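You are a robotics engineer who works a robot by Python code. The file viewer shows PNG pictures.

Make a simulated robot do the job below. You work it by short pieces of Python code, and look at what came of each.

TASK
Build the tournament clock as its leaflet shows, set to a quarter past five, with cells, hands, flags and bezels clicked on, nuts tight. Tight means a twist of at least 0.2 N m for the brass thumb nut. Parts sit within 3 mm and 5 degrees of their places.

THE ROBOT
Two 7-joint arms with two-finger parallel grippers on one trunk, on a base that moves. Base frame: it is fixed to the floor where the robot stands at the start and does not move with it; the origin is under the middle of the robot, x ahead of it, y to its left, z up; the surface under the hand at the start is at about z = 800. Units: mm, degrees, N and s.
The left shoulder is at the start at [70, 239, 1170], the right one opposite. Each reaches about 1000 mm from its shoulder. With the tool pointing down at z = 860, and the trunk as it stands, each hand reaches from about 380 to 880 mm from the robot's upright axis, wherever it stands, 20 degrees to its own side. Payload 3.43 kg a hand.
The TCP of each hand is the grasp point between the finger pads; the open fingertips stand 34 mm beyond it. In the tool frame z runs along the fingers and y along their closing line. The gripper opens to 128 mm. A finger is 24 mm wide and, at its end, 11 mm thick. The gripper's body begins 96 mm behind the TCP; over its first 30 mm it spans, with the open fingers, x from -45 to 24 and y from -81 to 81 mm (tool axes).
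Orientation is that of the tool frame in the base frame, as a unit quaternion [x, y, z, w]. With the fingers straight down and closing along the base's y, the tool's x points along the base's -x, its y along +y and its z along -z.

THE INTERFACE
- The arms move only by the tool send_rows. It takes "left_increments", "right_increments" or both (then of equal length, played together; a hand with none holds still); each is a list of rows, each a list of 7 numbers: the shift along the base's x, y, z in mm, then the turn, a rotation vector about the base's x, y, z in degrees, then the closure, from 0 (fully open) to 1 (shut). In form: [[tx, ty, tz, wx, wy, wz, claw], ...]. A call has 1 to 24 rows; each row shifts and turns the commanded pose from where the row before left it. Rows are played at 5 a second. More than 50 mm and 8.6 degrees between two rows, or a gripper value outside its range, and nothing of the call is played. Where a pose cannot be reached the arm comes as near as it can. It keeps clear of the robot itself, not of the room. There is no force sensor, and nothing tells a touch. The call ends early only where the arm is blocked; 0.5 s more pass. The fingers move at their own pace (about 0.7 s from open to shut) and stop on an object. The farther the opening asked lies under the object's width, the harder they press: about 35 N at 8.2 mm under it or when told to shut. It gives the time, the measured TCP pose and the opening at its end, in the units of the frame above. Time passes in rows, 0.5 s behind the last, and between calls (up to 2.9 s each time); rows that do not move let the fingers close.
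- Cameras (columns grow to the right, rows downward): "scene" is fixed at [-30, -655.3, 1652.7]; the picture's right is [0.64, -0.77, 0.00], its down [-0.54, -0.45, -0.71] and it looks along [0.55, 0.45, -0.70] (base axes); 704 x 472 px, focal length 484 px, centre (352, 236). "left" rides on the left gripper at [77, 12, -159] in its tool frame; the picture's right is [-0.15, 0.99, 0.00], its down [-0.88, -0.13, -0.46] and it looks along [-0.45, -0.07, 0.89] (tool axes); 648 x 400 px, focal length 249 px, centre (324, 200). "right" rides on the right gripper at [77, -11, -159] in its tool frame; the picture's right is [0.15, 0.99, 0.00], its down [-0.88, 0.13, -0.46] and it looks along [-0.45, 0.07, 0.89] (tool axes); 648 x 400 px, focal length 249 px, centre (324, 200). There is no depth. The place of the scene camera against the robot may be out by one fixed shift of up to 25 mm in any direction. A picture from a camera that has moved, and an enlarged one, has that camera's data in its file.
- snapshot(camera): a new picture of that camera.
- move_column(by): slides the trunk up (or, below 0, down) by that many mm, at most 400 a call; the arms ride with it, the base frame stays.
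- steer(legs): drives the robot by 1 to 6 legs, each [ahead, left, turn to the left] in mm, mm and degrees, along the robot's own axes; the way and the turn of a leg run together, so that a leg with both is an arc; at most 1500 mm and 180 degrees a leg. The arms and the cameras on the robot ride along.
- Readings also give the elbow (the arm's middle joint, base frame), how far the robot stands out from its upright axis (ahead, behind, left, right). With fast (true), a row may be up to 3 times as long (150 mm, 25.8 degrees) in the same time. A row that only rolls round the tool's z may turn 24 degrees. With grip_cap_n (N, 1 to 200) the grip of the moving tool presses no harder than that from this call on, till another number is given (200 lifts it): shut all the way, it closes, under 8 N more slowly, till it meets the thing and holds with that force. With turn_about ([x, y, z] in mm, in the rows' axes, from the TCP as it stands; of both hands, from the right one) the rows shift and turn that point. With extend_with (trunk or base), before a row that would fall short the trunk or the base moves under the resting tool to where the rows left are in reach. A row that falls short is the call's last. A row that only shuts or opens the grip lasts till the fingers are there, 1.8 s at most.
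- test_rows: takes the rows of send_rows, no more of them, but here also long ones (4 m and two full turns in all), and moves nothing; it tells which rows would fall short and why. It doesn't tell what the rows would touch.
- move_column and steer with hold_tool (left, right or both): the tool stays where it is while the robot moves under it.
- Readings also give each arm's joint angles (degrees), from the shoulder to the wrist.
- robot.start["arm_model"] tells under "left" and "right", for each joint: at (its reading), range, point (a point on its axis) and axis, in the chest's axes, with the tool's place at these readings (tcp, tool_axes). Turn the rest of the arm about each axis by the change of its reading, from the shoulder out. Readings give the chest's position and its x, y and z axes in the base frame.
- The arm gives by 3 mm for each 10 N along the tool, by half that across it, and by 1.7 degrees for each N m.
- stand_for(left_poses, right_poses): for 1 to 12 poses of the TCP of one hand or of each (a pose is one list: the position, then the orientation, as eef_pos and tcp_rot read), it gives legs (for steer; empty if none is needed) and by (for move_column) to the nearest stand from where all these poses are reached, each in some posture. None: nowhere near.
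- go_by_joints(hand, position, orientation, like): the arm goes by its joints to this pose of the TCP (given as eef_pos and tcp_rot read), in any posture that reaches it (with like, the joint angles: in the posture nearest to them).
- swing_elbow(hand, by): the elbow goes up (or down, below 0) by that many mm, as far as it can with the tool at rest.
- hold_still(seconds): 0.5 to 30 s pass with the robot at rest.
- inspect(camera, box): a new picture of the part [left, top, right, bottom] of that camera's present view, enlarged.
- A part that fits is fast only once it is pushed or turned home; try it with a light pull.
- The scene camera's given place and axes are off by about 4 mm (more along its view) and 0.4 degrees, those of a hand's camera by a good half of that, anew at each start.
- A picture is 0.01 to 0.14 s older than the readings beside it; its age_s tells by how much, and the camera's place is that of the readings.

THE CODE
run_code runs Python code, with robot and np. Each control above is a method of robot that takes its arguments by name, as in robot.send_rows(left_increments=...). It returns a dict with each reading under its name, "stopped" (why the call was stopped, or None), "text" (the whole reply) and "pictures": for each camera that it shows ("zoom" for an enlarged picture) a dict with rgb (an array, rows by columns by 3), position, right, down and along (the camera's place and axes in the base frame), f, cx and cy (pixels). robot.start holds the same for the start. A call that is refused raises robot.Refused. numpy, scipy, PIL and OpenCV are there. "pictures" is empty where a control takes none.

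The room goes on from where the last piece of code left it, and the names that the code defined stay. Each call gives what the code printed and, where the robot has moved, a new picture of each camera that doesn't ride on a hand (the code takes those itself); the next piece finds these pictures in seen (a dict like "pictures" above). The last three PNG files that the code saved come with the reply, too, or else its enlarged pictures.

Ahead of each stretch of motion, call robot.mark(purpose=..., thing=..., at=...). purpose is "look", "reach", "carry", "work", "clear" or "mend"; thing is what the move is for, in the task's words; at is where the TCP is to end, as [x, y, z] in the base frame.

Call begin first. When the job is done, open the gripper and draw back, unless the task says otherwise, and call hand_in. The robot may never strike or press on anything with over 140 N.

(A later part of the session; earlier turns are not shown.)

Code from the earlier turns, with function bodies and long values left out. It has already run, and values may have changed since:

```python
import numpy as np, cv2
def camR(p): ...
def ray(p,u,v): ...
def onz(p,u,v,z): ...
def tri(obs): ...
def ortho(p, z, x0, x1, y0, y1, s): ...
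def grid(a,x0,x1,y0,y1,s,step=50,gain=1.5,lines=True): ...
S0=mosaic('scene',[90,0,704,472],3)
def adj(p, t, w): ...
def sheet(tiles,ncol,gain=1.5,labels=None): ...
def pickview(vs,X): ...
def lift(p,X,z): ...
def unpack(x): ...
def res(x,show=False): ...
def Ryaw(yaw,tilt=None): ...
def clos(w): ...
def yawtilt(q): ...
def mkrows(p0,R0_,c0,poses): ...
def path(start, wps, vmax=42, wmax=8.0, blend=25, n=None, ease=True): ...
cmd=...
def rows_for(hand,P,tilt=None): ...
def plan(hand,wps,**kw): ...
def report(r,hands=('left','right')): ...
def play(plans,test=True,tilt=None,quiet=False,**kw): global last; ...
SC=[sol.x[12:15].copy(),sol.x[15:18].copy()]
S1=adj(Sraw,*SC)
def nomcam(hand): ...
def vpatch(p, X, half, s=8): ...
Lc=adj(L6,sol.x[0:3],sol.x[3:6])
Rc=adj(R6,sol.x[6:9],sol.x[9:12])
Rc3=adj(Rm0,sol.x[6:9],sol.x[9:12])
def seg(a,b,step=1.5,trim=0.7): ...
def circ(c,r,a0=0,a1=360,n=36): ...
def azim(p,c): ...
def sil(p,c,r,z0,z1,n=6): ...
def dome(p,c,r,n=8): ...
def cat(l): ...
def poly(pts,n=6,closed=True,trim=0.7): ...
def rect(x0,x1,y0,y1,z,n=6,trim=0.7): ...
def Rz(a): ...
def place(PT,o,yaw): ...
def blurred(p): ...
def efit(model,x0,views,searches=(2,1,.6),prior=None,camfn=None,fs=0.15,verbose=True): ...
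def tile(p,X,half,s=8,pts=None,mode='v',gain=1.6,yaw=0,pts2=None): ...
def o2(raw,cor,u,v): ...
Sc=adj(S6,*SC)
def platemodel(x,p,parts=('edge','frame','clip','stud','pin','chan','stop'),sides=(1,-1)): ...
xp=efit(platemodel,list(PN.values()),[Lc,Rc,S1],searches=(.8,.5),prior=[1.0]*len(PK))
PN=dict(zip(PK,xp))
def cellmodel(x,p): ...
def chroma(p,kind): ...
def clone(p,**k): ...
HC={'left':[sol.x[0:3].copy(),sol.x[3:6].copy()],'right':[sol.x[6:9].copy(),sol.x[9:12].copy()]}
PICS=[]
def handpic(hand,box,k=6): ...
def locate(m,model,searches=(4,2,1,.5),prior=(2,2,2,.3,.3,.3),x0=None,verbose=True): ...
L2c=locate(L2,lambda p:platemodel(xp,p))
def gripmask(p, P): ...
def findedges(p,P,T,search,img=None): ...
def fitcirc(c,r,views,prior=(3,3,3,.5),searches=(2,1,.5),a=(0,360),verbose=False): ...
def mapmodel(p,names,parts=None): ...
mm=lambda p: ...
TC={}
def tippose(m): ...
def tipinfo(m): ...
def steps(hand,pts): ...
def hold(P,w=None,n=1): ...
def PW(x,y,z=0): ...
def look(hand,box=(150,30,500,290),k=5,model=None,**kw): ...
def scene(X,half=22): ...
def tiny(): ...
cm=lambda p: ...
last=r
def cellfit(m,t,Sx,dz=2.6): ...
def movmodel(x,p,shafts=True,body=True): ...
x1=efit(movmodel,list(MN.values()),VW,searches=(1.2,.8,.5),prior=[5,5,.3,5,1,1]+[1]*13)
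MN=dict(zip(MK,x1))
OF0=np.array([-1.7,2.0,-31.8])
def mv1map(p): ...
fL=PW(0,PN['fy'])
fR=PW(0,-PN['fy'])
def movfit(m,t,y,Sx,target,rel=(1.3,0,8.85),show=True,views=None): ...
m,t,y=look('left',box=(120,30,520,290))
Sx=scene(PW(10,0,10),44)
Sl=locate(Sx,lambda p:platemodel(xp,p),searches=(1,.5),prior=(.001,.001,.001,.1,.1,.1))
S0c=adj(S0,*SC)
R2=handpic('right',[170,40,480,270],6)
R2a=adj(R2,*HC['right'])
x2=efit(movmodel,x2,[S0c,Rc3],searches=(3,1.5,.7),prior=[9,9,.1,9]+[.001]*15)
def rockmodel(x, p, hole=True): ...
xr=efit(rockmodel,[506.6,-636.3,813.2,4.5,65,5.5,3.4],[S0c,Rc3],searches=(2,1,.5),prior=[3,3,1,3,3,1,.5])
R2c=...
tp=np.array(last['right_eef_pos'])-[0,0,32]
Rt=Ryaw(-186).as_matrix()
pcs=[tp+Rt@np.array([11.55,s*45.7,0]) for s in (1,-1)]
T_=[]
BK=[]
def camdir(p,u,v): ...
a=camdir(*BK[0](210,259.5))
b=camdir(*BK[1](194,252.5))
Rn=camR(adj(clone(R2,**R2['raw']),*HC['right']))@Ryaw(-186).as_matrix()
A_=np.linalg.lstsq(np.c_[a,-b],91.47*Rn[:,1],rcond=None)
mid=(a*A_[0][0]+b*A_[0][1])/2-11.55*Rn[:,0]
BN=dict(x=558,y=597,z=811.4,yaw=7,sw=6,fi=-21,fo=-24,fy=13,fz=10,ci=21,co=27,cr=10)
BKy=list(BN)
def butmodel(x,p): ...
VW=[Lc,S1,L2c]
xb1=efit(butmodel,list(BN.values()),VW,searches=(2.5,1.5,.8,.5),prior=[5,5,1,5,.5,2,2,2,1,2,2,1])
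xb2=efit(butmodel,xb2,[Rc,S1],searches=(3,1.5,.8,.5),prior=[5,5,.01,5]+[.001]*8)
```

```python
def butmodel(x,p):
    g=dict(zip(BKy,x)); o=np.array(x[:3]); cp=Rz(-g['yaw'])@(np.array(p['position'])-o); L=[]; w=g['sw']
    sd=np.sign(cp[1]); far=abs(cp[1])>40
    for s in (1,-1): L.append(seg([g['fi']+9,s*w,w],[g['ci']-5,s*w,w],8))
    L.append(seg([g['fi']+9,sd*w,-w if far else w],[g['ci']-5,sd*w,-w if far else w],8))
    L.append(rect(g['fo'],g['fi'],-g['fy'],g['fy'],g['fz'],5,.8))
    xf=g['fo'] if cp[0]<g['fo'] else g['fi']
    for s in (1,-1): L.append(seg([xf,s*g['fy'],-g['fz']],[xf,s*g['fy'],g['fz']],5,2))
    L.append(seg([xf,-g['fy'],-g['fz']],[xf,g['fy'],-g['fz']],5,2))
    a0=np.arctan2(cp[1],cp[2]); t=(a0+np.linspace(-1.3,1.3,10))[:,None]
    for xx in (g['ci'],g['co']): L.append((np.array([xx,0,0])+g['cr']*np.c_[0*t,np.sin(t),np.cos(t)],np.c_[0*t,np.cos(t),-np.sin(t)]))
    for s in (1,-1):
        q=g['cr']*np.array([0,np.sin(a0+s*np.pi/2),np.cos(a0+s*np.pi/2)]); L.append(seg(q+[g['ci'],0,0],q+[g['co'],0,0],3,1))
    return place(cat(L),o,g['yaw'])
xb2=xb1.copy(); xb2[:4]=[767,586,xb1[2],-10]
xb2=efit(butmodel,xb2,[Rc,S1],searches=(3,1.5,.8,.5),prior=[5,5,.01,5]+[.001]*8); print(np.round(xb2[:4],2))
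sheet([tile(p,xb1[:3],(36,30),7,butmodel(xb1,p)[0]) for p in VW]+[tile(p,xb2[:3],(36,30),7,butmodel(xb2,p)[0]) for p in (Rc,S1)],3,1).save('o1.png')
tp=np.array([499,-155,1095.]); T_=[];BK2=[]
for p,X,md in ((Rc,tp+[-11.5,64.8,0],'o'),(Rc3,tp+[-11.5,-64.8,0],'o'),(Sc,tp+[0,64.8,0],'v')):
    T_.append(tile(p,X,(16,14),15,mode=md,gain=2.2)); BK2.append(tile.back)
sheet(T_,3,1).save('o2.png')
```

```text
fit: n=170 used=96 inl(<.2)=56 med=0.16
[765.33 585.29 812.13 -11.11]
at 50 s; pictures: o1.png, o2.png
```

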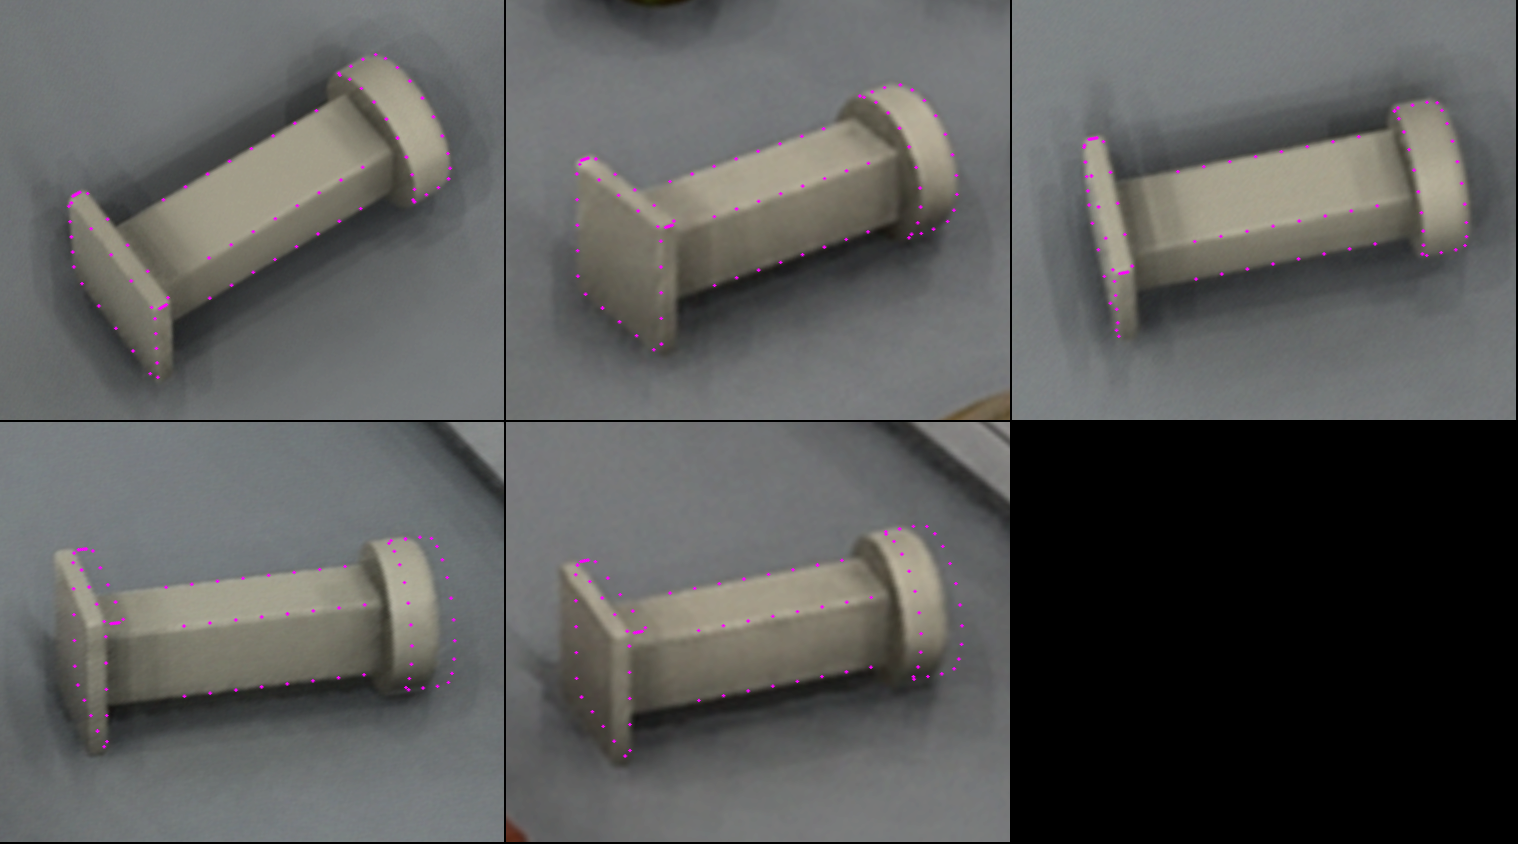

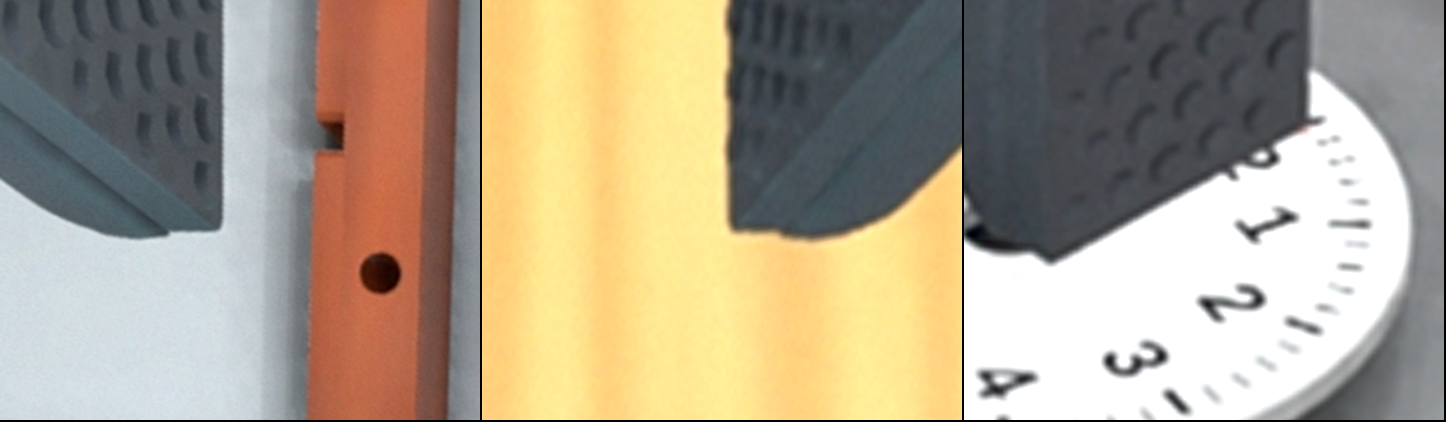

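```python
A,e=tri([BK2[0](222,229.5),BK2[2](1052-964,262.5)]); print(A,e)
C=onz(*BK2[1](730-482,231),A[2]); Bq=onz(*BK2[2](1310-964,125),A[2]); print(C,np.linalg.norm(A-C),Bq,np.linalg.norm(A-Bq),np.degrees(np.arctan2(*(A-C)[1::-1])),np.degrees(np.arctan2(*(Bq-A)[1::-1])))
tipR=(A+C)/2+[11.55,0,0]; Rt=Ryaw(0).as_matrix(); print(tipR,Rt.T@(Rc['position']-tipR),camR(Rc)@Rt)
xb2[:2]-=3*np.array([np.cos(np.radians(-11)),np.sin(np.radians(-11))])
xb2=efit(butmodel,xb2,[clone(Rc,nomask=1),S1],searches=(1.2,.8,.5),prior=[5,5,.01,5]+[.001]*8); print(np.round(xb2[:4],2)); tiny()
```

```text
[ 485.48580304  -90.01827588 1097.33181005] [np.float64(0.08947288988019637), np.float64(0.08947288988006873)]
[ 485.31911981 -219.66615753 1097.33181005] 129.64798879888335 [ 508.63094484  -90.24503392 1097.33181005] 23.146252571844002 89.92633708970796 -0.5613213732384836
[ 496.95246142 -154.84221671 1097.33181005] [  73.85993996  -12.25123757 -187.94364693] [[ 0.14452354  0.98942611  0.00637697]
 [-0.88217547  0.13178721 -0.45207229]
 [-0.44812667  0.05976443  0.89196076]]
fit: n=170 used=162 inl(<.2)=110 med=0.13
[762.82 585.81 812.13 -11.17]
at 50 s; pictures: o0.png
```

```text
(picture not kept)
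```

```python
Rn=(TC['right']['R']+camR(Rc)@Ryaw(0).as_matrix())/2; U,_,Vt=np.linalg.svd(Rn)
TC['right']=dict(t=np.array([74.05,-12.1,-187.7]),R=U@Vt)
c=cmd['left']['p'].copy()
robot.mark(purpose='clear',thing='clock movement',at=[c[0],c[1],880])
play({'left':steps('left',[dict(w=68,dz=1.5),dict(dz=4)])},quiet=True)
gl=np.array([xb1[0],xb1[1],850])-OF0
OFR=np.array([1.9,-1.5,-31.0]); gr=np.array([x2[0],x2[1],831])-OFR
robot.mark(purpose='reach',thing='clock movement (far right)',at=gr.tolist())
PL=plan('left',[(c[0],c[1],910,0,68),(gl[0],gl[1],910,xb1[3],34),(*gl,xb1[3],30)],blend=30,vmax=38)
PR=plan('right',[(gr[0],gr[1],900,-187,72),(*gr,-187,70)],n=len(PL)-2)
r=play({'left':hold(PL),'right':PR})
m,t,y=look('right',box=(170,20,500,290),k=4,model=lambda p:cat([movmodel(x2,p),rockmodel(xr,p)]),x0=np.r_[HC['right'][0],HC['right'][1]],prior=(1,1,.3,.03,.03,.03))
sheet([tile(m,x2[:3],(60,50),6,movmodel(x2,m)[0],mode='o',gain=1.6)],1,1).save('o1.png')
```

```text
t=54.8 left tcp [560.3, 593.8, 882.1] err [0.4 0.2 0.3] yaw 8.83 tilt [-0.12  0.11] w 30.0 j [85.3, 86.6, -92.6, 104.2, -92.1, 83.1, -153.5]
t=54.8 right tcp [655.8, -658.1, 861.9] err [ 2.5 -2.7 -0.1] yaw 173.12 tilt [ 0.22 -0.13] w 71.0 j [86.4, 74.3, -96.0, 77.3, -88.7, 80.3, 9.7]
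fit: n=192 used=108 inl(<.2)=85 med=0.10
camera correction [-0.65  0.27  6.96 -0.15  0.35  0.09]
tip [ 652.88 -660.25  828.16] tip-cmd [ -0.4   -4.87 -33.84] yaw 173.17 (+0.17) tilt [ 0.12 -0.05]
at 55 s; pictures: scene, o1.png
```

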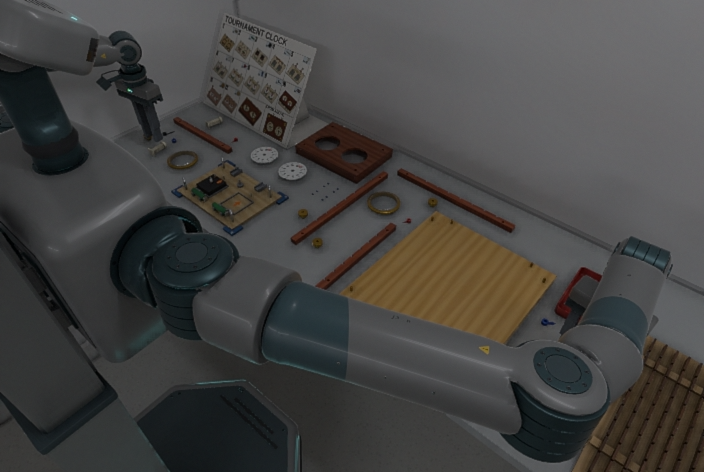

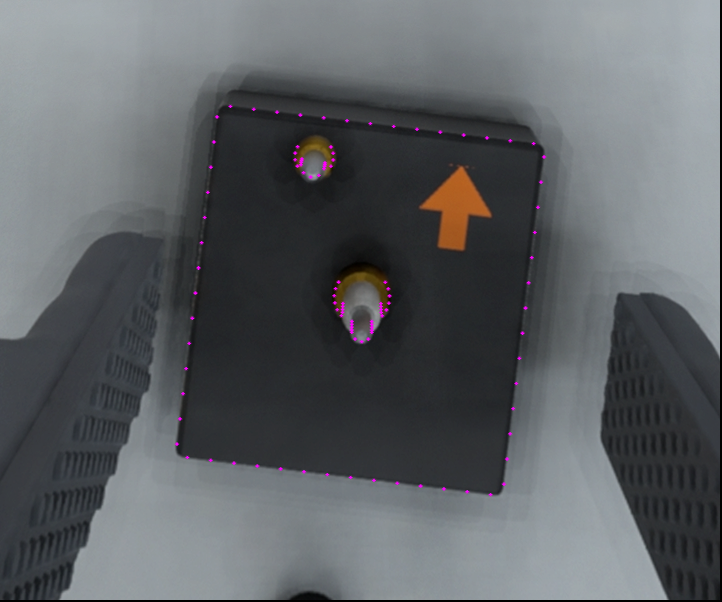

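```python
g=cmd['right']['p']+[1.8,3.3,-19.3]
robot.mark(purpose='reach',thing='clock movement (far right)',at=g.tolist())
r=play({'right':steps('right',[dict(dx=1.8,dy=3.3,dz=-6,w=67,dyaw=-.15),dict(dz=-8.8),dict(dz=-4.5),dict(),dict(w=0)])})
m=handpic('right',(200,20,470,270),5); m=adj(m,[-.5,-.4,3],[-.15,.35,.09]); t,y=tipinfo(m)
x2b=efit(movmodel,x2,[m],searches=(3,1.5,.5),prior=[5,5,5,5]+[.001]*15); print(np.round(x2b[:4],2),'vs tip',np.round(Rz(-y)@(x2b[:3]-t),2),x2b[3]-y)
sheet([tile(m,x2b[:3],(50,42),7,movmodel(x2b,m)[0],mode='o',gain=1.6)],1,1).save('o1.png')
```

```text
t=56.6 right tcp [657.1, -653.8, 842.5] err [ 2.  -1.7 -0.2] yaw 173.12 tilt [0.13 0.22] w 55.0 j [84.4, 73.5, -96.4, 76.9, -88.7, 78.2, 10.1]
tip [ 658.15 -655.49  811.35] tip-cmd [  3.06  -3.41 -31.35] yaw 173.19 (+0.34) tilt [0.02 0.23]
fit: n=108 used=93 inl(<.2)=73 med=0.09
[ 659.35 -655.63  821.46   -7.09] vs tip [-1.21  0.   10.1 ] -180.2887352687552
at 57 s; pictures: scene, o1.png
```

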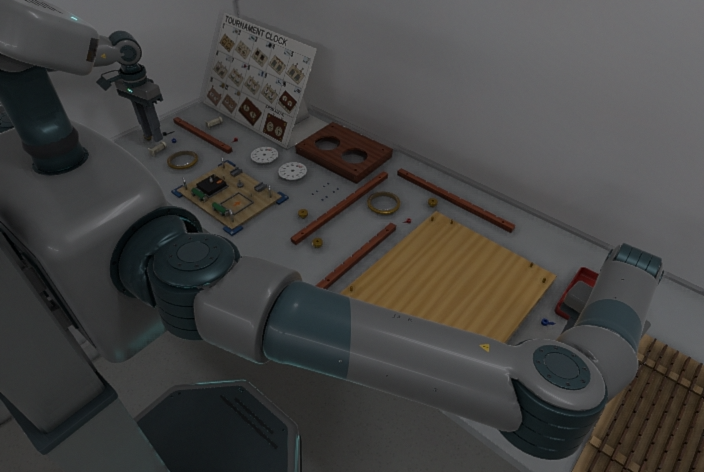

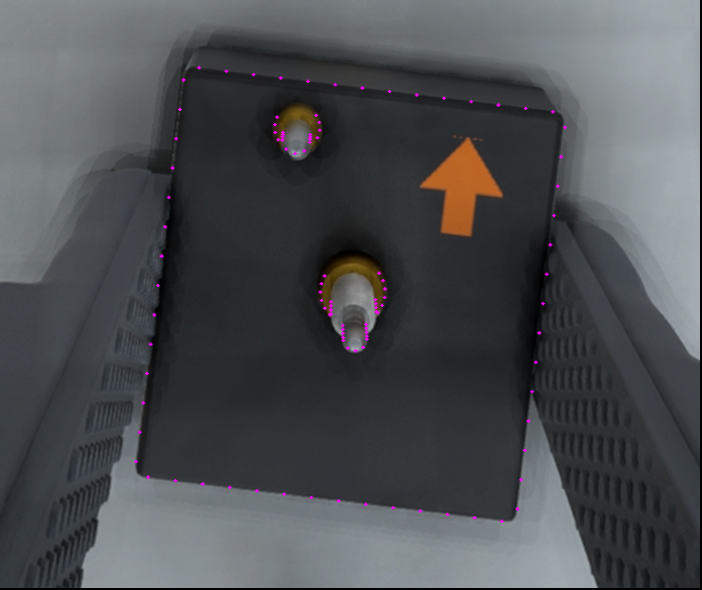

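```python
c=cmd['right']['p'].copy(); g=np.array([fR[0]-1.2,fR[1],834])-[1.5,-2,-31.3]
robot.mark(purpose='carry',thing='clock movement',at=g.tolist())
P=hold(plan('right',[(c[0],c[1],925,-187,0),(g[0],g[1],925,-181.1,0),(*g,-181.1,0)],blend=38,vmax=48)); print(len(P))
r=play({'right':P})
m,t,y=look('right',box=(120,30,520,290),x0=[-.5,-.4,2,-.15,.35,.09]); Sx=scene(PW(10,0,10),44)
xm=movfit(m,t,y,None,fR,rel=(-1.2,0,9.3))
sheet([tile(Sx,t,(60,50),6,movmodel(xm,Sx)[0],gain=1.6)],1,1).save('o2.png')
```

```text
24
t=62.4 right tcp [544.8, 213.3, 864.4] err [ 3.  -3.5 -0.9] yaw 178.97 tilt [0.12 0.11] w 55.0 j [87.0, -11.5, -97.4, 91.1, -93.2, 83.0, 104.0]
fit: n=576 used=347 inl(<.2)=268 med=0.08
camera correction [-0.94  1.44  3.9  -0.23  0.48  0.12]
tip [544.61 214.63 832.48] tip-cmd [  2.81  -2.15 -32.82] yaw 178.90 (-0.00) tilt [-0.04 -0.01]
fit: n=108 used=107 inl(<.2)=64 med=0.14
movement vs frame [ 1.87 -0.27 30.93] yaw 0.02 vs tip [-1.77  0.1   9.3 ]
at 62 s; pictures: scene, o1.png, o2.png
```

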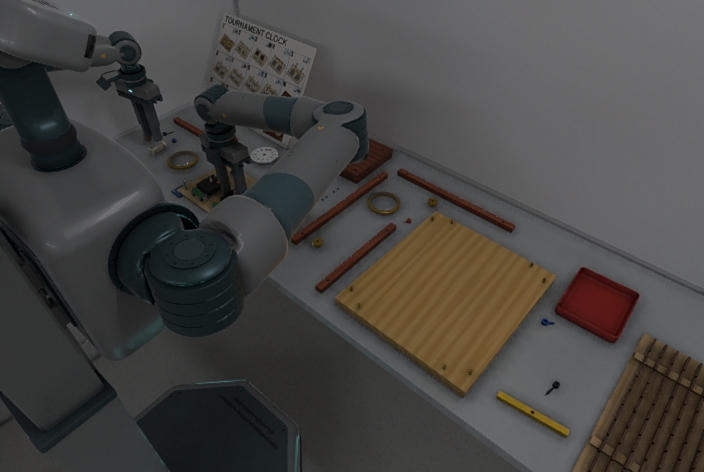

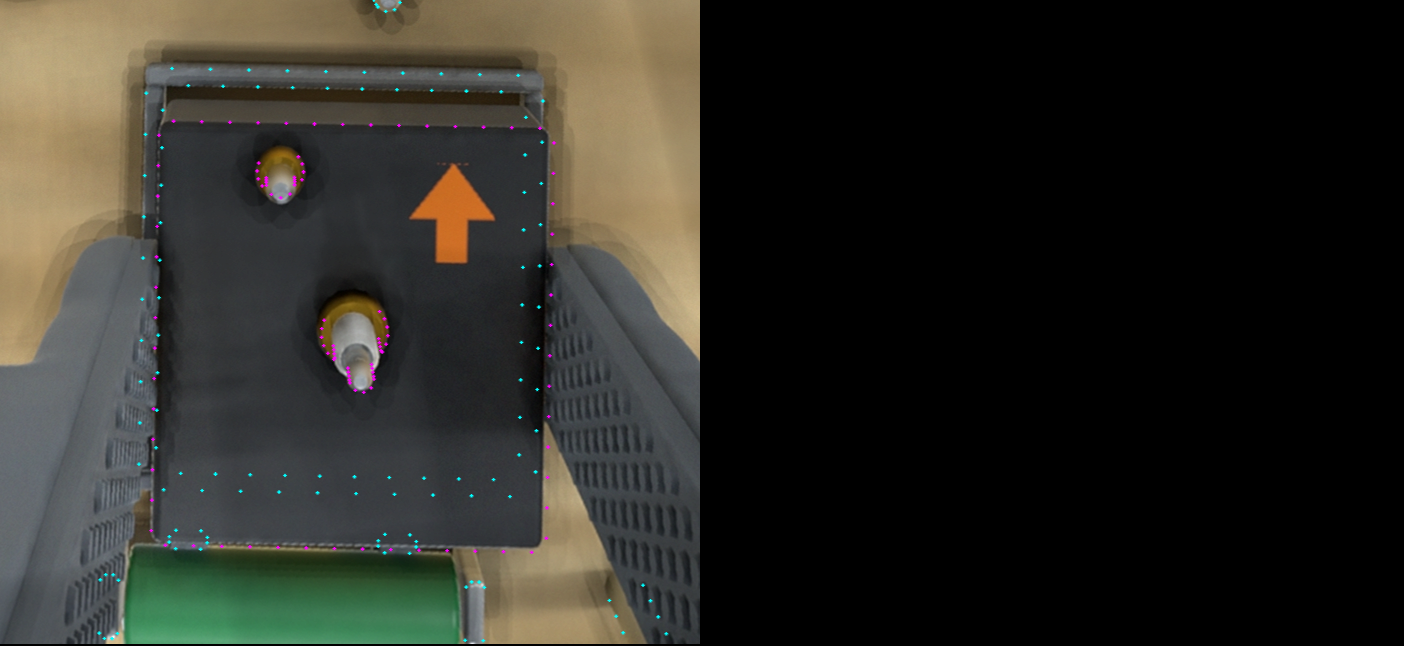

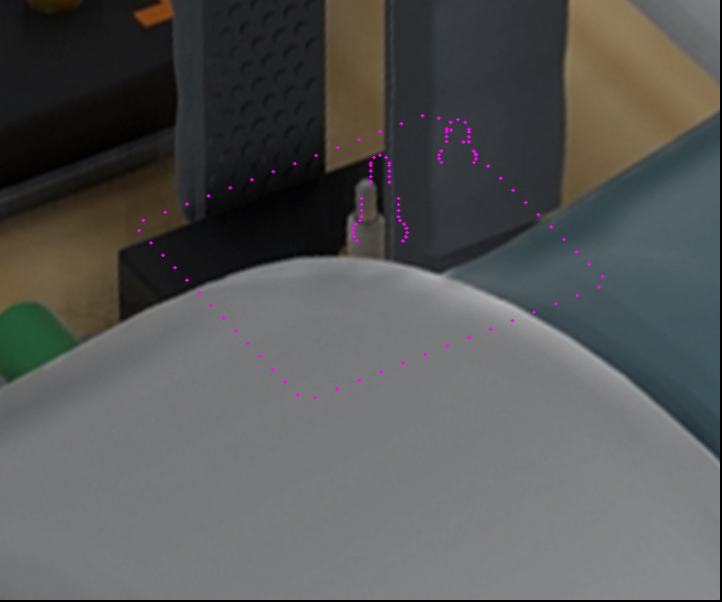

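```python
SCP=np.array([-0.0023,-0.0332,0.0055])
def scenep(X,half=30): return adj(scene(X,half),[0,0,0],SCP)
Sx=adj(Sx,[0,0,0],SCP)
X0=xm[:3]+[2,0,15]; T_=[];BK=[]
for p in (m,Sx): T_.append(tile(p,X0,(10,10),25,gain=1.8)); BK.append(tile.back)
def shaftfit(X0,views,r=1.55,L=5):
    return efit(lambda x,p:cat([sil(p,x[:2],r,x[2]-L,x[2],5),dome(p,x[:3],r,8)]),X0,views,searches=(1.2,.6,.4),prior=[3,3,3])
Xs=shaftfit(xm[:3]+[0.5,0,14.3],[clone(m,nomask=1),Sx]); print(Xs, 'vs frame',Xs-PW(2,-PN['fy']))
T_+=[tile(p,X0,(10,10),25,cat([sil(p,Xs[:2],1.55,Xs[2]-5,Xs[2],5),dome(p,Xs,1.55,8)])[0],gain=1.8) for p in (m,Sx)]
sheet(T_[2:],2,1).save('o1.png')
# same measure on the seated left movement
XsL=shaftfit(PW(2.66,PN['fy']+.64,17.1+17.9),[m,Sx]); print(XsL-PW(2,PN['fy']))
```

```text
fit: n=36 used=35 inl(<.2)=32 med=0.07
[546.42599682 214.38443956 855.02887816] vs frame [-0.07212512 -0.35431947 44.18505676]
fit: n=36 used=35 inl(<.2)=34 med=0.06
[ 0.56014226  0.59175728 35.03262937]
at 62 s; pictures: o1.png
```

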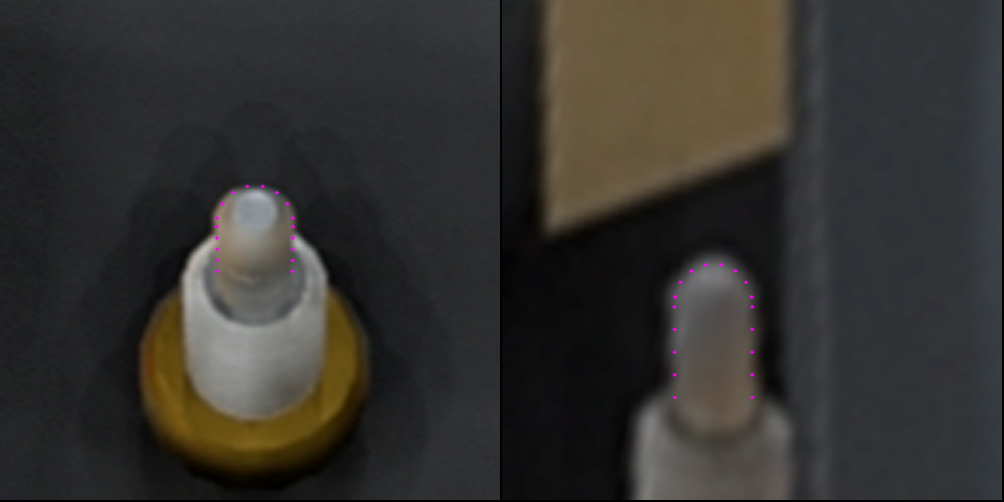

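```python
tl_,Rl_=tippose(PICS[-3]); print(PICS[-3]['t'],PICS[-3]['cam'],tl_)
T_=[]
for p,tt,yy in ((Sl,tl_,-.86),(Sx,t,-1.1)):
    X=tt+Rz(yy)@np.array([-12,-(27.4+16),34]); 
    T_.append(tile(p,X,(24,24),12,np.array([X+[0,0,k] for k in (-6,-3,0,3,6)]),gain=1.8))
sheet(T_,2,1).save('o1.png')
```

```text
49.7 left [545.90462091 319.88743198 818.84841702]
at 62 s; pictures: o1.png
```

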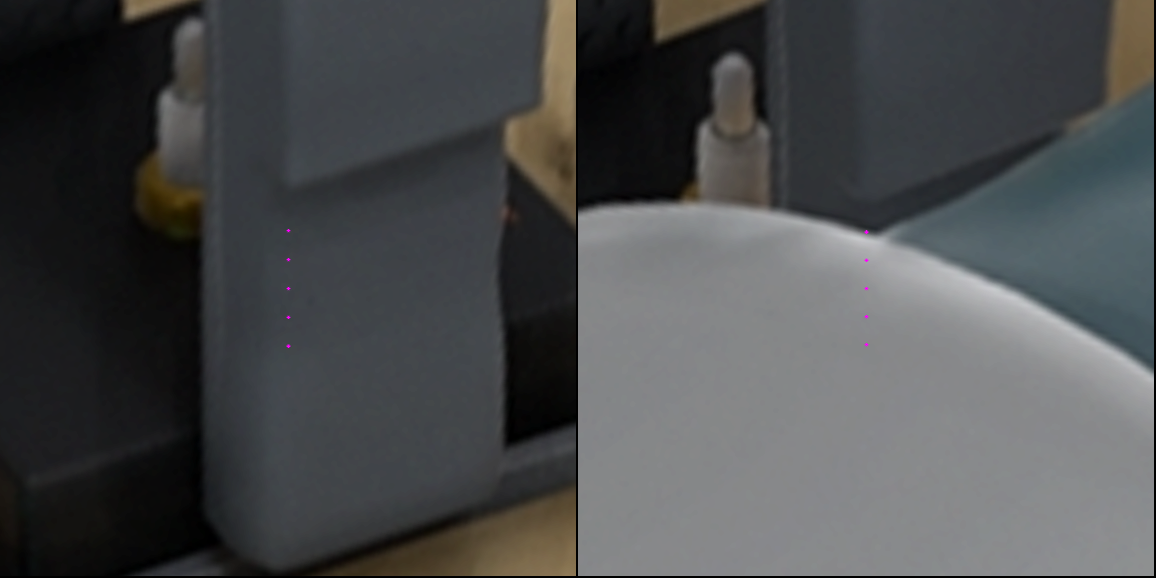

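```python
def locf(m,model):
    def cf(x,i,p):
        q=adj(p,x[:3],x[3:6]); q['f']=p['f']*(1+x[6]/100); return q
    return efit(lambda x,p:model(p),np.zeros(7),[m],searches=(.8,.5),prior=(5,5,5,1,1,1,3),camfn=cf)
mw=locate(handpic('right',(0,0,648,300),4),lambda p:platemodel(xp,p),x0=m['dx'],searches=(1,.5))
print(np.round(locf(m,lambda p:platemodel(xp,p)),2)); print(np.round(locf(mw,lambda p:platemodel(xp,p)),2)); print(np.round(locf(L2c,lambda p:platemodel(xp,p)),2))
tiny()
```

```text
fit: n=576 used=408 inl(<.2)=303 med=0.09
camera correction [-0.89  1.46  3.94 -0.24  0.5   0.12]
fit: n=576 used=348 inl(<.2)=268 med=0.08
[-0.1   0.04  0.74 -0.01 -0.03  0.01 -0.39]
fit: n=576 used=405 inl(<.2)=307 med=0.09
[-0.04  0.02  0.35 -0.01 -0.01  0.   -0.19]
fit: n=576 used=562 inl(<.2)=414 med=0.10
[-0.17 -0.09  0.48  0.01 -0.02 -0.01 -0.14]
at 62 s; pictures: o0.png
```

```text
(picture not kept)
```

```python
TC['right']['t']=np.array([74.4,-12.15,-188.6])
robot.mark(purpose='carry',thing='clock movement',at=[fR[0],fR[1],854])
r=play({'right':steps('right',[dict(dx=.05,dy=.35,dz=-1.2),dict(dz=-2),dict(dz=-3),dict(dz=-3),dict(dz=-2)])})
RX0=[-.8,.8,3.2,-.2,.45,.1]
m,t,y=look('right',box=(120,30,520,290),x0=RX0); Sx=scenep(PW(10,0,10),44)
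Xs0=Xs.copy(); Xs=shaftfit(t+(Xs0-tippose(PICS[-2])[0]),[clone(m,nomask=1),Sx]); print(Xs, 'vs frame',Xs-PW(2,-PN['fy']))
xm=np.array(list(MN.values())); xm[:3]=Xs-[1.96,0,17.9]; xm[3]=-1.1
sheet([tile(m,xm[:3],(50,46),7,movmodel(xm,m)[0],mode='o',gain=1.8),tile(Sx,xm[:3],(50,46),7,movmodel(xm,Sx)[0],gain=1.8)],2,1).save('o1.png')
```

```text
t=63.6 right tcp [544.4, 216.9, 859.2] err [ 2.6 -0.2  5.1] yaw 178.97 tilt [ 0.46 -0.12] w 55.0 j [86.6, -11.7, -97.8, 90.9, -94.0, 82.4, 104.1]
fit: n=576 used=359 inl(<.2)=268 med=0.08
camera correction [-3.11  1.66  4.79 -0.19  0.31 -0.02]
tip [544.37 216.92 827.28] tip-cmd [  2.52  -0.2  -26.82] yaw 178.86 (-0.04) tilt [ 0.41 -0.28]
fit: n=36 used=36 inl(<.2)=31 med=0.06
[546.44554386 216.52535432 850.70603317] vs frame [-0.05257808  1.78659529 39.86221177]
at 64 s; pictures: scene, o1.png
```

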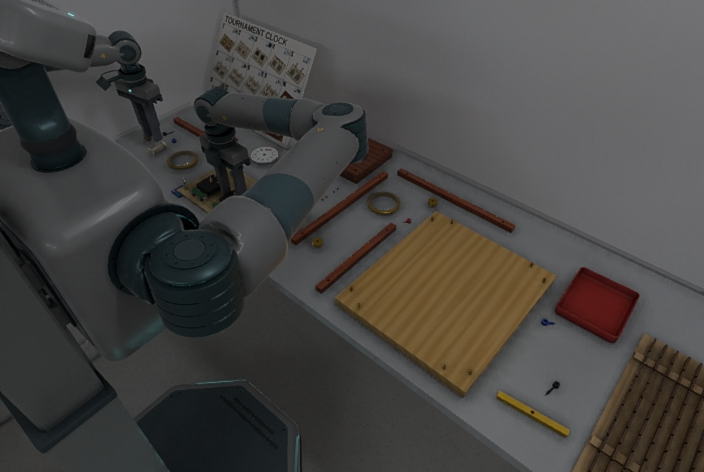

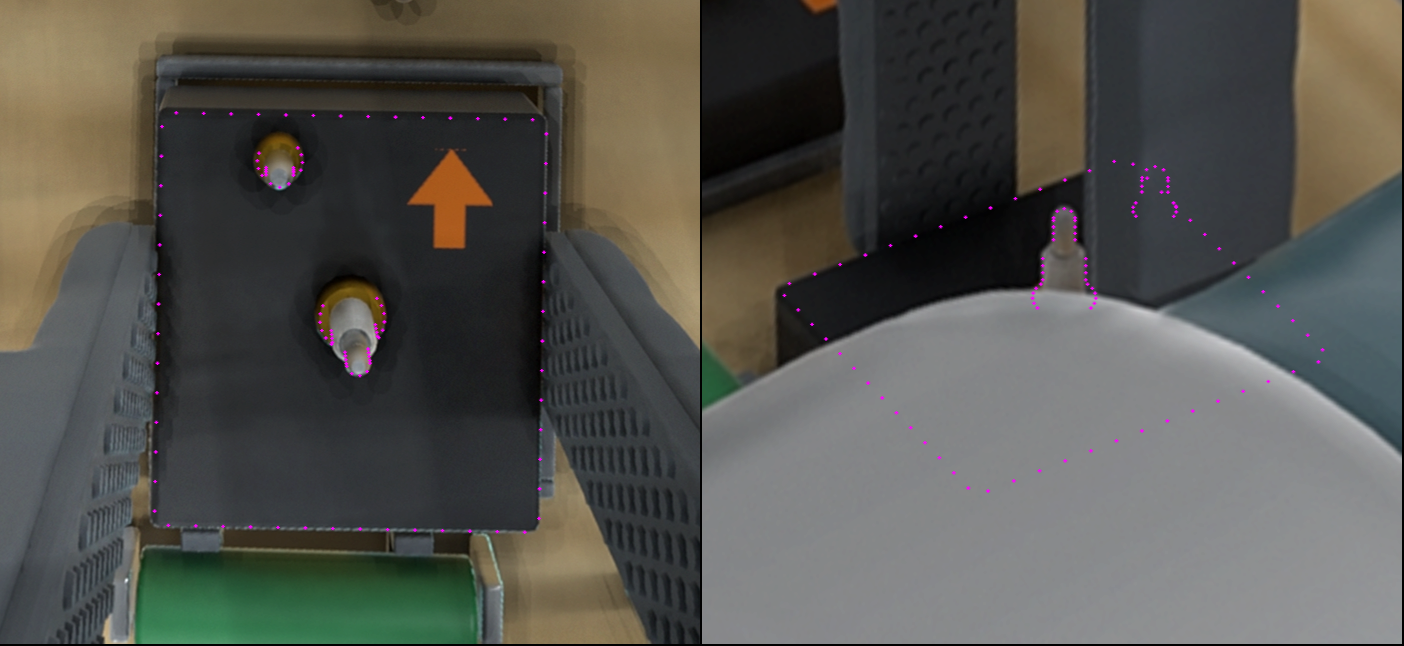

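```python
robot.mark(purpose='mend',thing='clock movement',at=[fR[0],fR[1],861])
rel2=Xs-t
r=play({'right':steps('right',[dict(dz=5),dict(dz=2.6),dict(dy=-1.7),dict()])})
m,t,y=look('right',box=(120,30,520,290),k=4,x0=RX0); print('shaft vs frame',np.round(t+rel2-PW(2,-PN['fy']),2)); tiny()
```

```text
t=64.6 right tcp [545.5, 215.4, 862.6] err [ 3.7 -0.   0.9] yaw 178.97 tilt [0.12 0.11] w 55.0 j [86.9, -11.6, -97.6, 90.9, -93.4, 82.9, 104.0]
fit: n=576 used=354 inl(<.2)=263 med=0.09
camera correction [-3.55  0.72  3.84 -0.17  0.39  0.05]
tip [544.27 215.04 829.77] tip-cmd [  2.42  -0.39 -31.93] yaw 178.91 (+0.01) tilt [-0.01 -0.04]
shaft vs frame [-0.16 -0.1  42.36]
at 65 s; pictures: scene, o0.png
```

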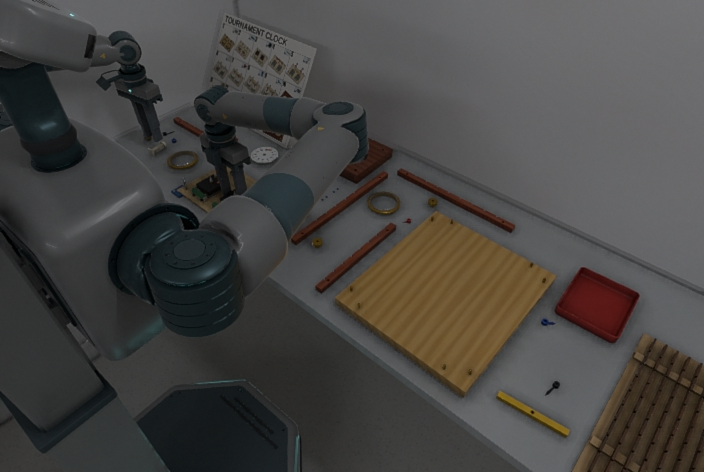

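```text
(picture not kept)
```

```python
robot.mark(purpose='carry',thing='clock movement',at=[fR[0],fR[1],854])
r=play({'right':steps('right',[dict(dx=.1,dz=-1.5),dict(dz=-2.5),dict(dz=-2.5),dict(dz=-2)])})
m,t,y=look('right',box=(120,30,520,290),x0=RX0); Sx=scenep(PW(10,0,10),44)
Xs=shaftfit(t+rel2,[clone(m,nomask=1),Sx]); print(Xs, 'vs frame',Xs-PW(2,-PN['fy']))
xm=np.array(list(MN.values())); xm[:3]=Xs-[1.96,0,17.9]; xm[3]=-1.1
sheet([tile(m,xm[:3],(50,46),6,movmodel(xm,m)[0],mode='o',gain=1.8)],1,1).save('o1.png')
```

```text
t=65.7 right tcp [543.3, 213.6, 854.9] err [ 1.4 -1.8  1.7] yaw 178.85 tilt [-0.   -0.11] w 55.0 j [86.3, -11.7, -98.2, 90.8, -94.0, 82.5, 104.1]
fit: n=576 used=337 inl(<.2)=261 med=0.08
camera correction [-2.34  0.05  3.93 -0.13  0.38  0.05]
tip [543.95 214.94 822.62] tip-cmd [  2.    -0.49 -30.58] yaw 178.85 (-0.05) tilt [-0.09 -0.09]
fit: n=36 used=35 inl(<.2)=31 med=0.06
[546.11155165 214.72086709 846.04470474] vs frame [-3.86570291e-01 -1.78919378e-02  3.52008833e+01]
at 66 s; pictures: scene, o1.png
```

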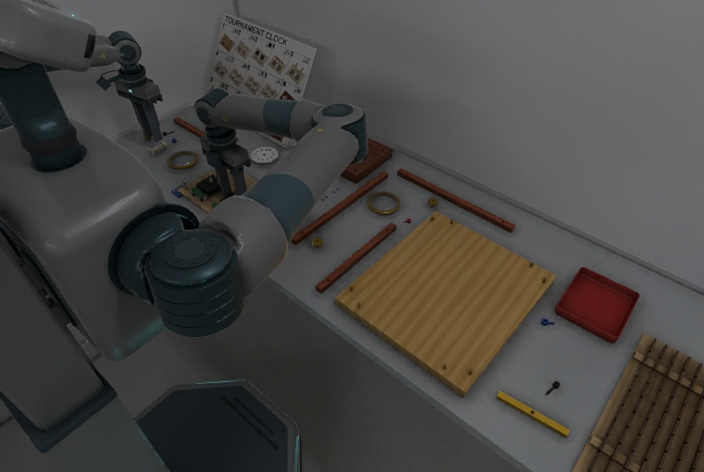

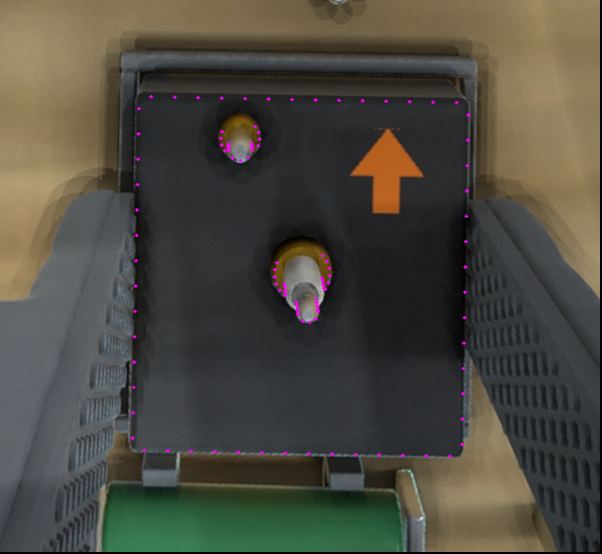

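```python
SH={'L':XsL.copy(),'R':Xs.copy()}
c=cmd['right']['p'].copy()
robot.mark(purpose='clear',thing='clock movement',at=[c[0],c[1],880])
play({'right':steps('right',[dict(w=68,dz=1.2),dict(dz=4)])},quiet=True)
OFR=np.array([1.3,-3.5,-32]); g=np.array([xr[0],xr[1],824])-OFR
robot.mark(purpose='reach',thing='rocker',at=g.tolist())
P=hold(plan('right',[(c[0],c[1],915,-180,68),(g[0],g[1],915,xr[3]-90,30),(*g,xr[3]-90,28)],blend=36,vmax=48)); print(len(P))
r=play({'right':P})
m=handpic('right',(170,0,520,290),5); ma=adj(m,RX0[:3],RX0[3:]); t,y=tipinfo(ma); Sx=scene(xr[:3],36)
xr2=efit(rockmodel,xr,[ma],searches=(4,2,1,.5),prior=[5,5,5,3,.001,.001,.001]); print(np.round(xr2[:4],2),'vs tip',np.round(xr2[:3]-t,2))
sheet([tile(ma,xr2[:3],(80,40),5,rockmodel(xr2,ma)[0],mode='o',gain=1.6),tile(Sx,xr[:3],(60,40),5,rockmodel(xr,Sx)[0],gain=1.6)],2,1).save('o1.png')
```

```text
23
t=72.1 right tcp [509.5, -635.2, 855.8] err [ 4.3 -1.9 -0.2] yaw -84.73 tilt [0.16 0.01] w 28.8 j [86.3, 93.6, -97.9, 104.7, -92.7, 78.6, -83.8]
tip [ 509.09 -636.91  823.99] tip-cmd [  3.87  -3.6  -32.01] yaw -84.98 (-0.01) tilt [0.07 0.11]
fit: n=84 used=84 inl(<.2)=59 med=0.07
[ 508.45 -635.46  815.11    4.97] vs tip [-0.63  1.45 -8.88]
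at 72 s; pictures: scene, o1.png
```

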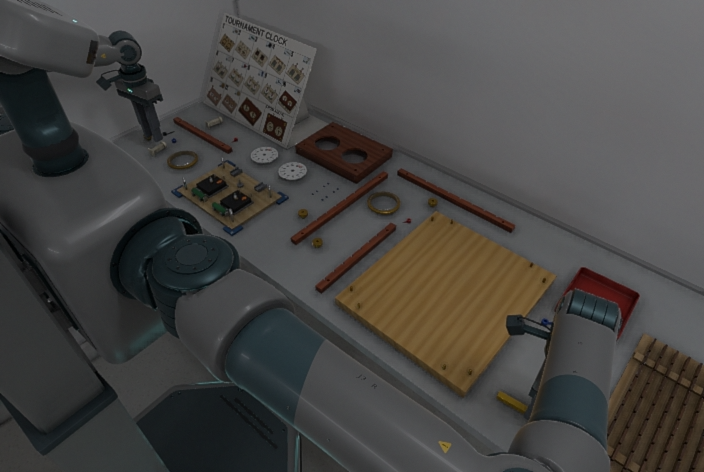

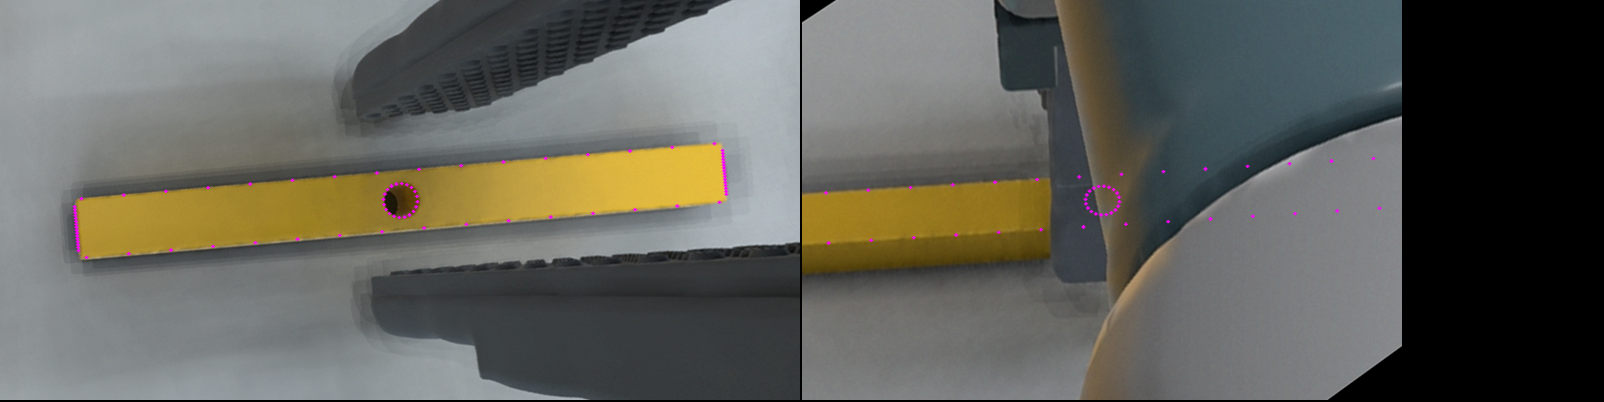

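```python
g=cmd['right']['p']+[-.6,1.2,-17]
robot.mark(purpose='reach',thing='rocker',at=g.tolist())
r=play({'right':steps('right',[dict(dx=-.6,dy=1.2,dz=-6,w=23),dict(dz=-7),dict(dz=-4),dict(w=0)])})
m=handpic('right',(200,0,480,290),4); ma=adj(m,RX0[:3],RX0[3:]); t,y=tipinfo(ma)
xr2=efit(rockmodel,xr2,[clone(ma,nomask=1)],searches=(3,2,1,.5),prior=[5,5,5,3,.001,.001,.001]); print(np.round(xr2[:4],2),'vs tip',np.round(Rz(-y-90)@(xr2[:3]-t),2))
pin=PW(PN['px'],0,PN['ph']); print(pin)
if 10<r['right_gripper_width']<13:
    c=cmd['right']['p'].copy(); g=np.array([pin[0],pin[1],848])-[2.2,-1,-32]
    robot.mark(purpose='carry',thing='rocker',at=g.tolist())
    P=hold(plan('right',[(c[0],c[1],915,-85,0),(g[0],g[1],915,-91.1,0),(*g,-91.1,0)],blend=36,vmax=49)); print(len(P))
    r=play({'right':P})
    m,t,y=look('right',box=(120,0,520,290),x0=RX0,model=lambda p:platemodel(xp,p,('edge','stud','chan','stop','frame'))); Sx=scenep(t,36)
    xr3=xr2.copy(); xr3[:3]=t+[0,0,6.5]; xr3[3]=y+90
    xr3=efit(rockmodel,xr3,[clone(m,nomask=1)],searches=(2,1,.5),prior=[5,5,5,3,.001,.001,.001]); print('rocker vs pin',np.round(xr3[:3]-pin,2),xr3[3]-PN['yaw'],'vs tip',np.round(xr3[:3]-t,2))
    sheet([tile(m,xr3[:3],(80,50),5,rockmodel(xr3,m)[0],mode='o',gain=1.6,pts2=platemodel(xp,m)[0]),tile(Sx,xr3[:3],(60,50),5,rockmodel(xr3,Sx)[0],gain=1.6)],2,1).save('o1.png')
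```

```text
t=73.5 right tcp [506.4, -634.8, 837.6] err [ 1.8 -2.7 -1.4] yaw -84.89 tilt [0.07 0.25] w 11.1 j [84.7, 93.1, -99.0, 104.4, -93.2, 76.1, -83.5]
tip [ 508.57 -635.63  808.1 ] tip-cmd [  3.95  -3.53 -30.9 ] yaw -84.83 (+0.14) tilt [0.05 0.17]
fit: n=84 used=68 inl(<.2)=39 med=0.09
[ 508.6  -635.3   816.45    5.13] vs tip [0.06 0.33 8.35]
[601.66735499 265.86450582 831.85477058]
23
t=79.2 right tcp [602.3, 263.7, 879.4] err [ 2.8 -3.2 -0.6] yaw -91.13 tilt [0.16 0.16] w 11.1 j [87.5, -18.1, -95.3, 72.1, -90.9, 84.6, 1.4]
fit: n=438 used=219 inl(<.2)=172 med=0.09
camera correction [-1.14 -1.05  2.83 -0.17  0.41  0.14]
tip [602.3  264.3  847.88] tip-cmd [  2.84  -2.57 -32.12] yaw -91.12 (-0.02) tilt [0.15 0.15]
fit: n=84 used=71 inl(<.2)=64 med=0.06
rocker vs pin [ 0.77 -1.14 23.84] -0.037672052016909374 vs tip [0.13 0.43 7.82]
at 79 s; pictures: scene, o1.png
```

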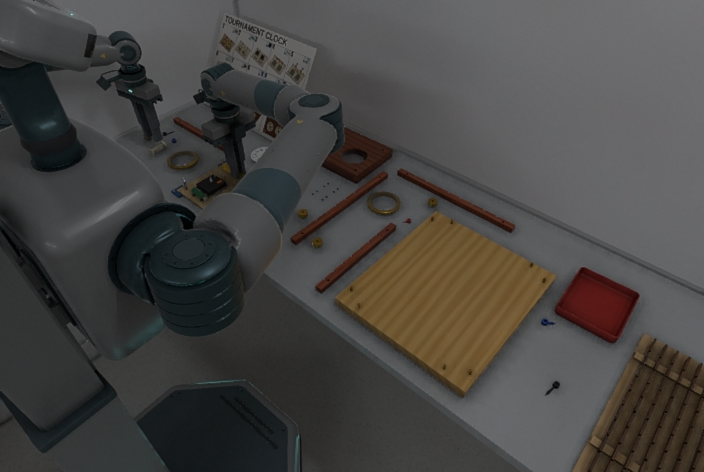

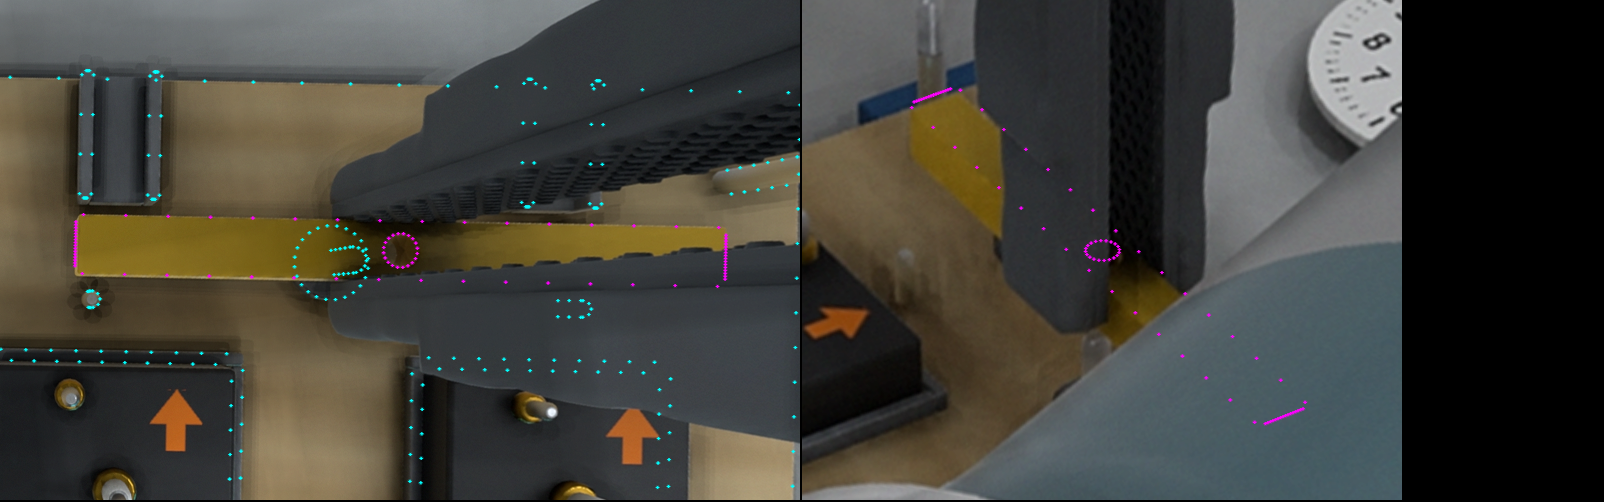

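```python
relr=xr3[:3]-t
robot.mark(purpose='carry',thing='rocker',at=[pin[0],pin[1],873])
r=play({'right':steps('right',[dict(dx=-.75,dy=.6,dz=-4),dict(dz=-2.8)])})
pm2=lambda p:platemodel(xp,p,('edge','stud','chan','stop','frame'))
m,t,y=look('right',box=(120,0,520,290),k=4,x0=RX0,model=pm2); print('rocker vs pin',np.round(t+relr-pin,2)); tiny()
```

```text
t=80.0 right tcp [601.9, 263.5, 873.8] err [ 3.2 -4.   0.6] yaw -91.13 tilt [0.16 0.16] w 11.1 j [87.0, -18.1, -95.7, 72.2, -91.3, 84.3, 1.6]
fit: n=438 used=220 inl(<.2)=166 med=0.10
camera correction [-0.01 -2.3   3.25 -0.2   0.46  0.34]
tip [600.79 264.67 842.12] tip-cmd [  2.08  -2.79 -31.08] yaw -91.07 (+0.03) tilt [0.16 0.21]
rocker vs pin [-0.74 -0.76 18.08]
at 80 s; pictures: scene, o0.png
```

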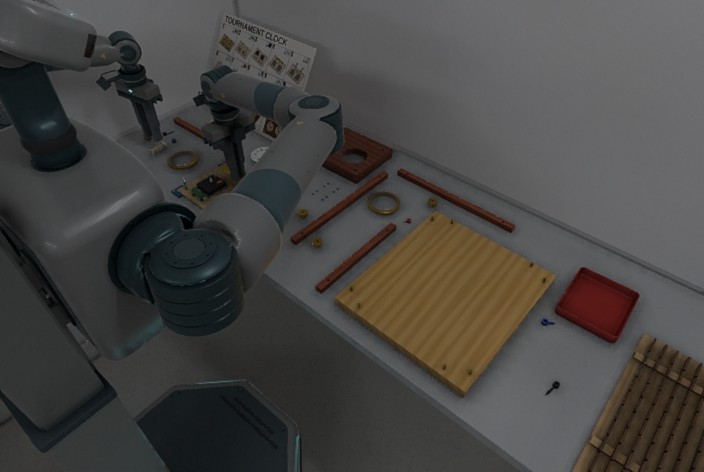

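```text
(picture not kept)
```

```python
robot.mark(purpose='carry',thing='rocker',at=[pin[0],pin[1],853])
r=play({'right':steps('right',[dict(dx=.6,dy=.6,dz=-2),dict(dz=-3),dict(dz=-3),dict(dz=-4),dict(dz=-4),dict(dz=-3.5),dict(dz=-2.3)])})
m,t,y=look('right',box=(120,0,520,290),k=5,x0=RX0,model=pm2); Sx=scenep(t,36)
xr3[:3]=t+relr
xr3=efit(rockmodel,xr3,[clone(m,nomask=1)],searches=(2,1,.5),prior=[5,5,5,3,.001,.001,.001]); print('rocker vs pin',np.round(xr3[:3]-pin,2),xr3[3]-PN['yaw'],'vs tip',np.round(xr3[:3]-t,2))
sheet([tile(m,xr3[:3],(80,40),5,rockmodel(xr3,m)[0],mode='o',gain=1.6),tile(Sx,xr3[:3],(60,40),5,rockmodel(xr3,Sx)[0],gain=1.6)],2,1).save('o1.png')
```

```text
t=81.7 right tcp [601.5, 266.5, 854.0] err [ 2.2 -1.6  2.6] yaw -91.13 tilt [0.08 0.08] w 11.1 j [85.4, -18.7, -97.1, 70.8, -92.4, 83.0, 1.1]
fit: n=438 used=197 inl(<.2)=163 med=0.07
camera correction [-0.53 -0.74  2.74 -0.37  0.39  0.18]
tip [601.31 266.59 822.1 ] tip-cmd [  1.99  -1.48 -29.3 ] yaw -91.02 (+0.08) tilt [0.17 0.08]
fit: n=84 used=70 inl(<.2)=55 med=0.08
rocker vs pin [-0.23  1.16 -1.69] 0.14209285778008773 vs tip [0.12 0.43 8.07]
at 82 s; pictures: scene, o1.png
```

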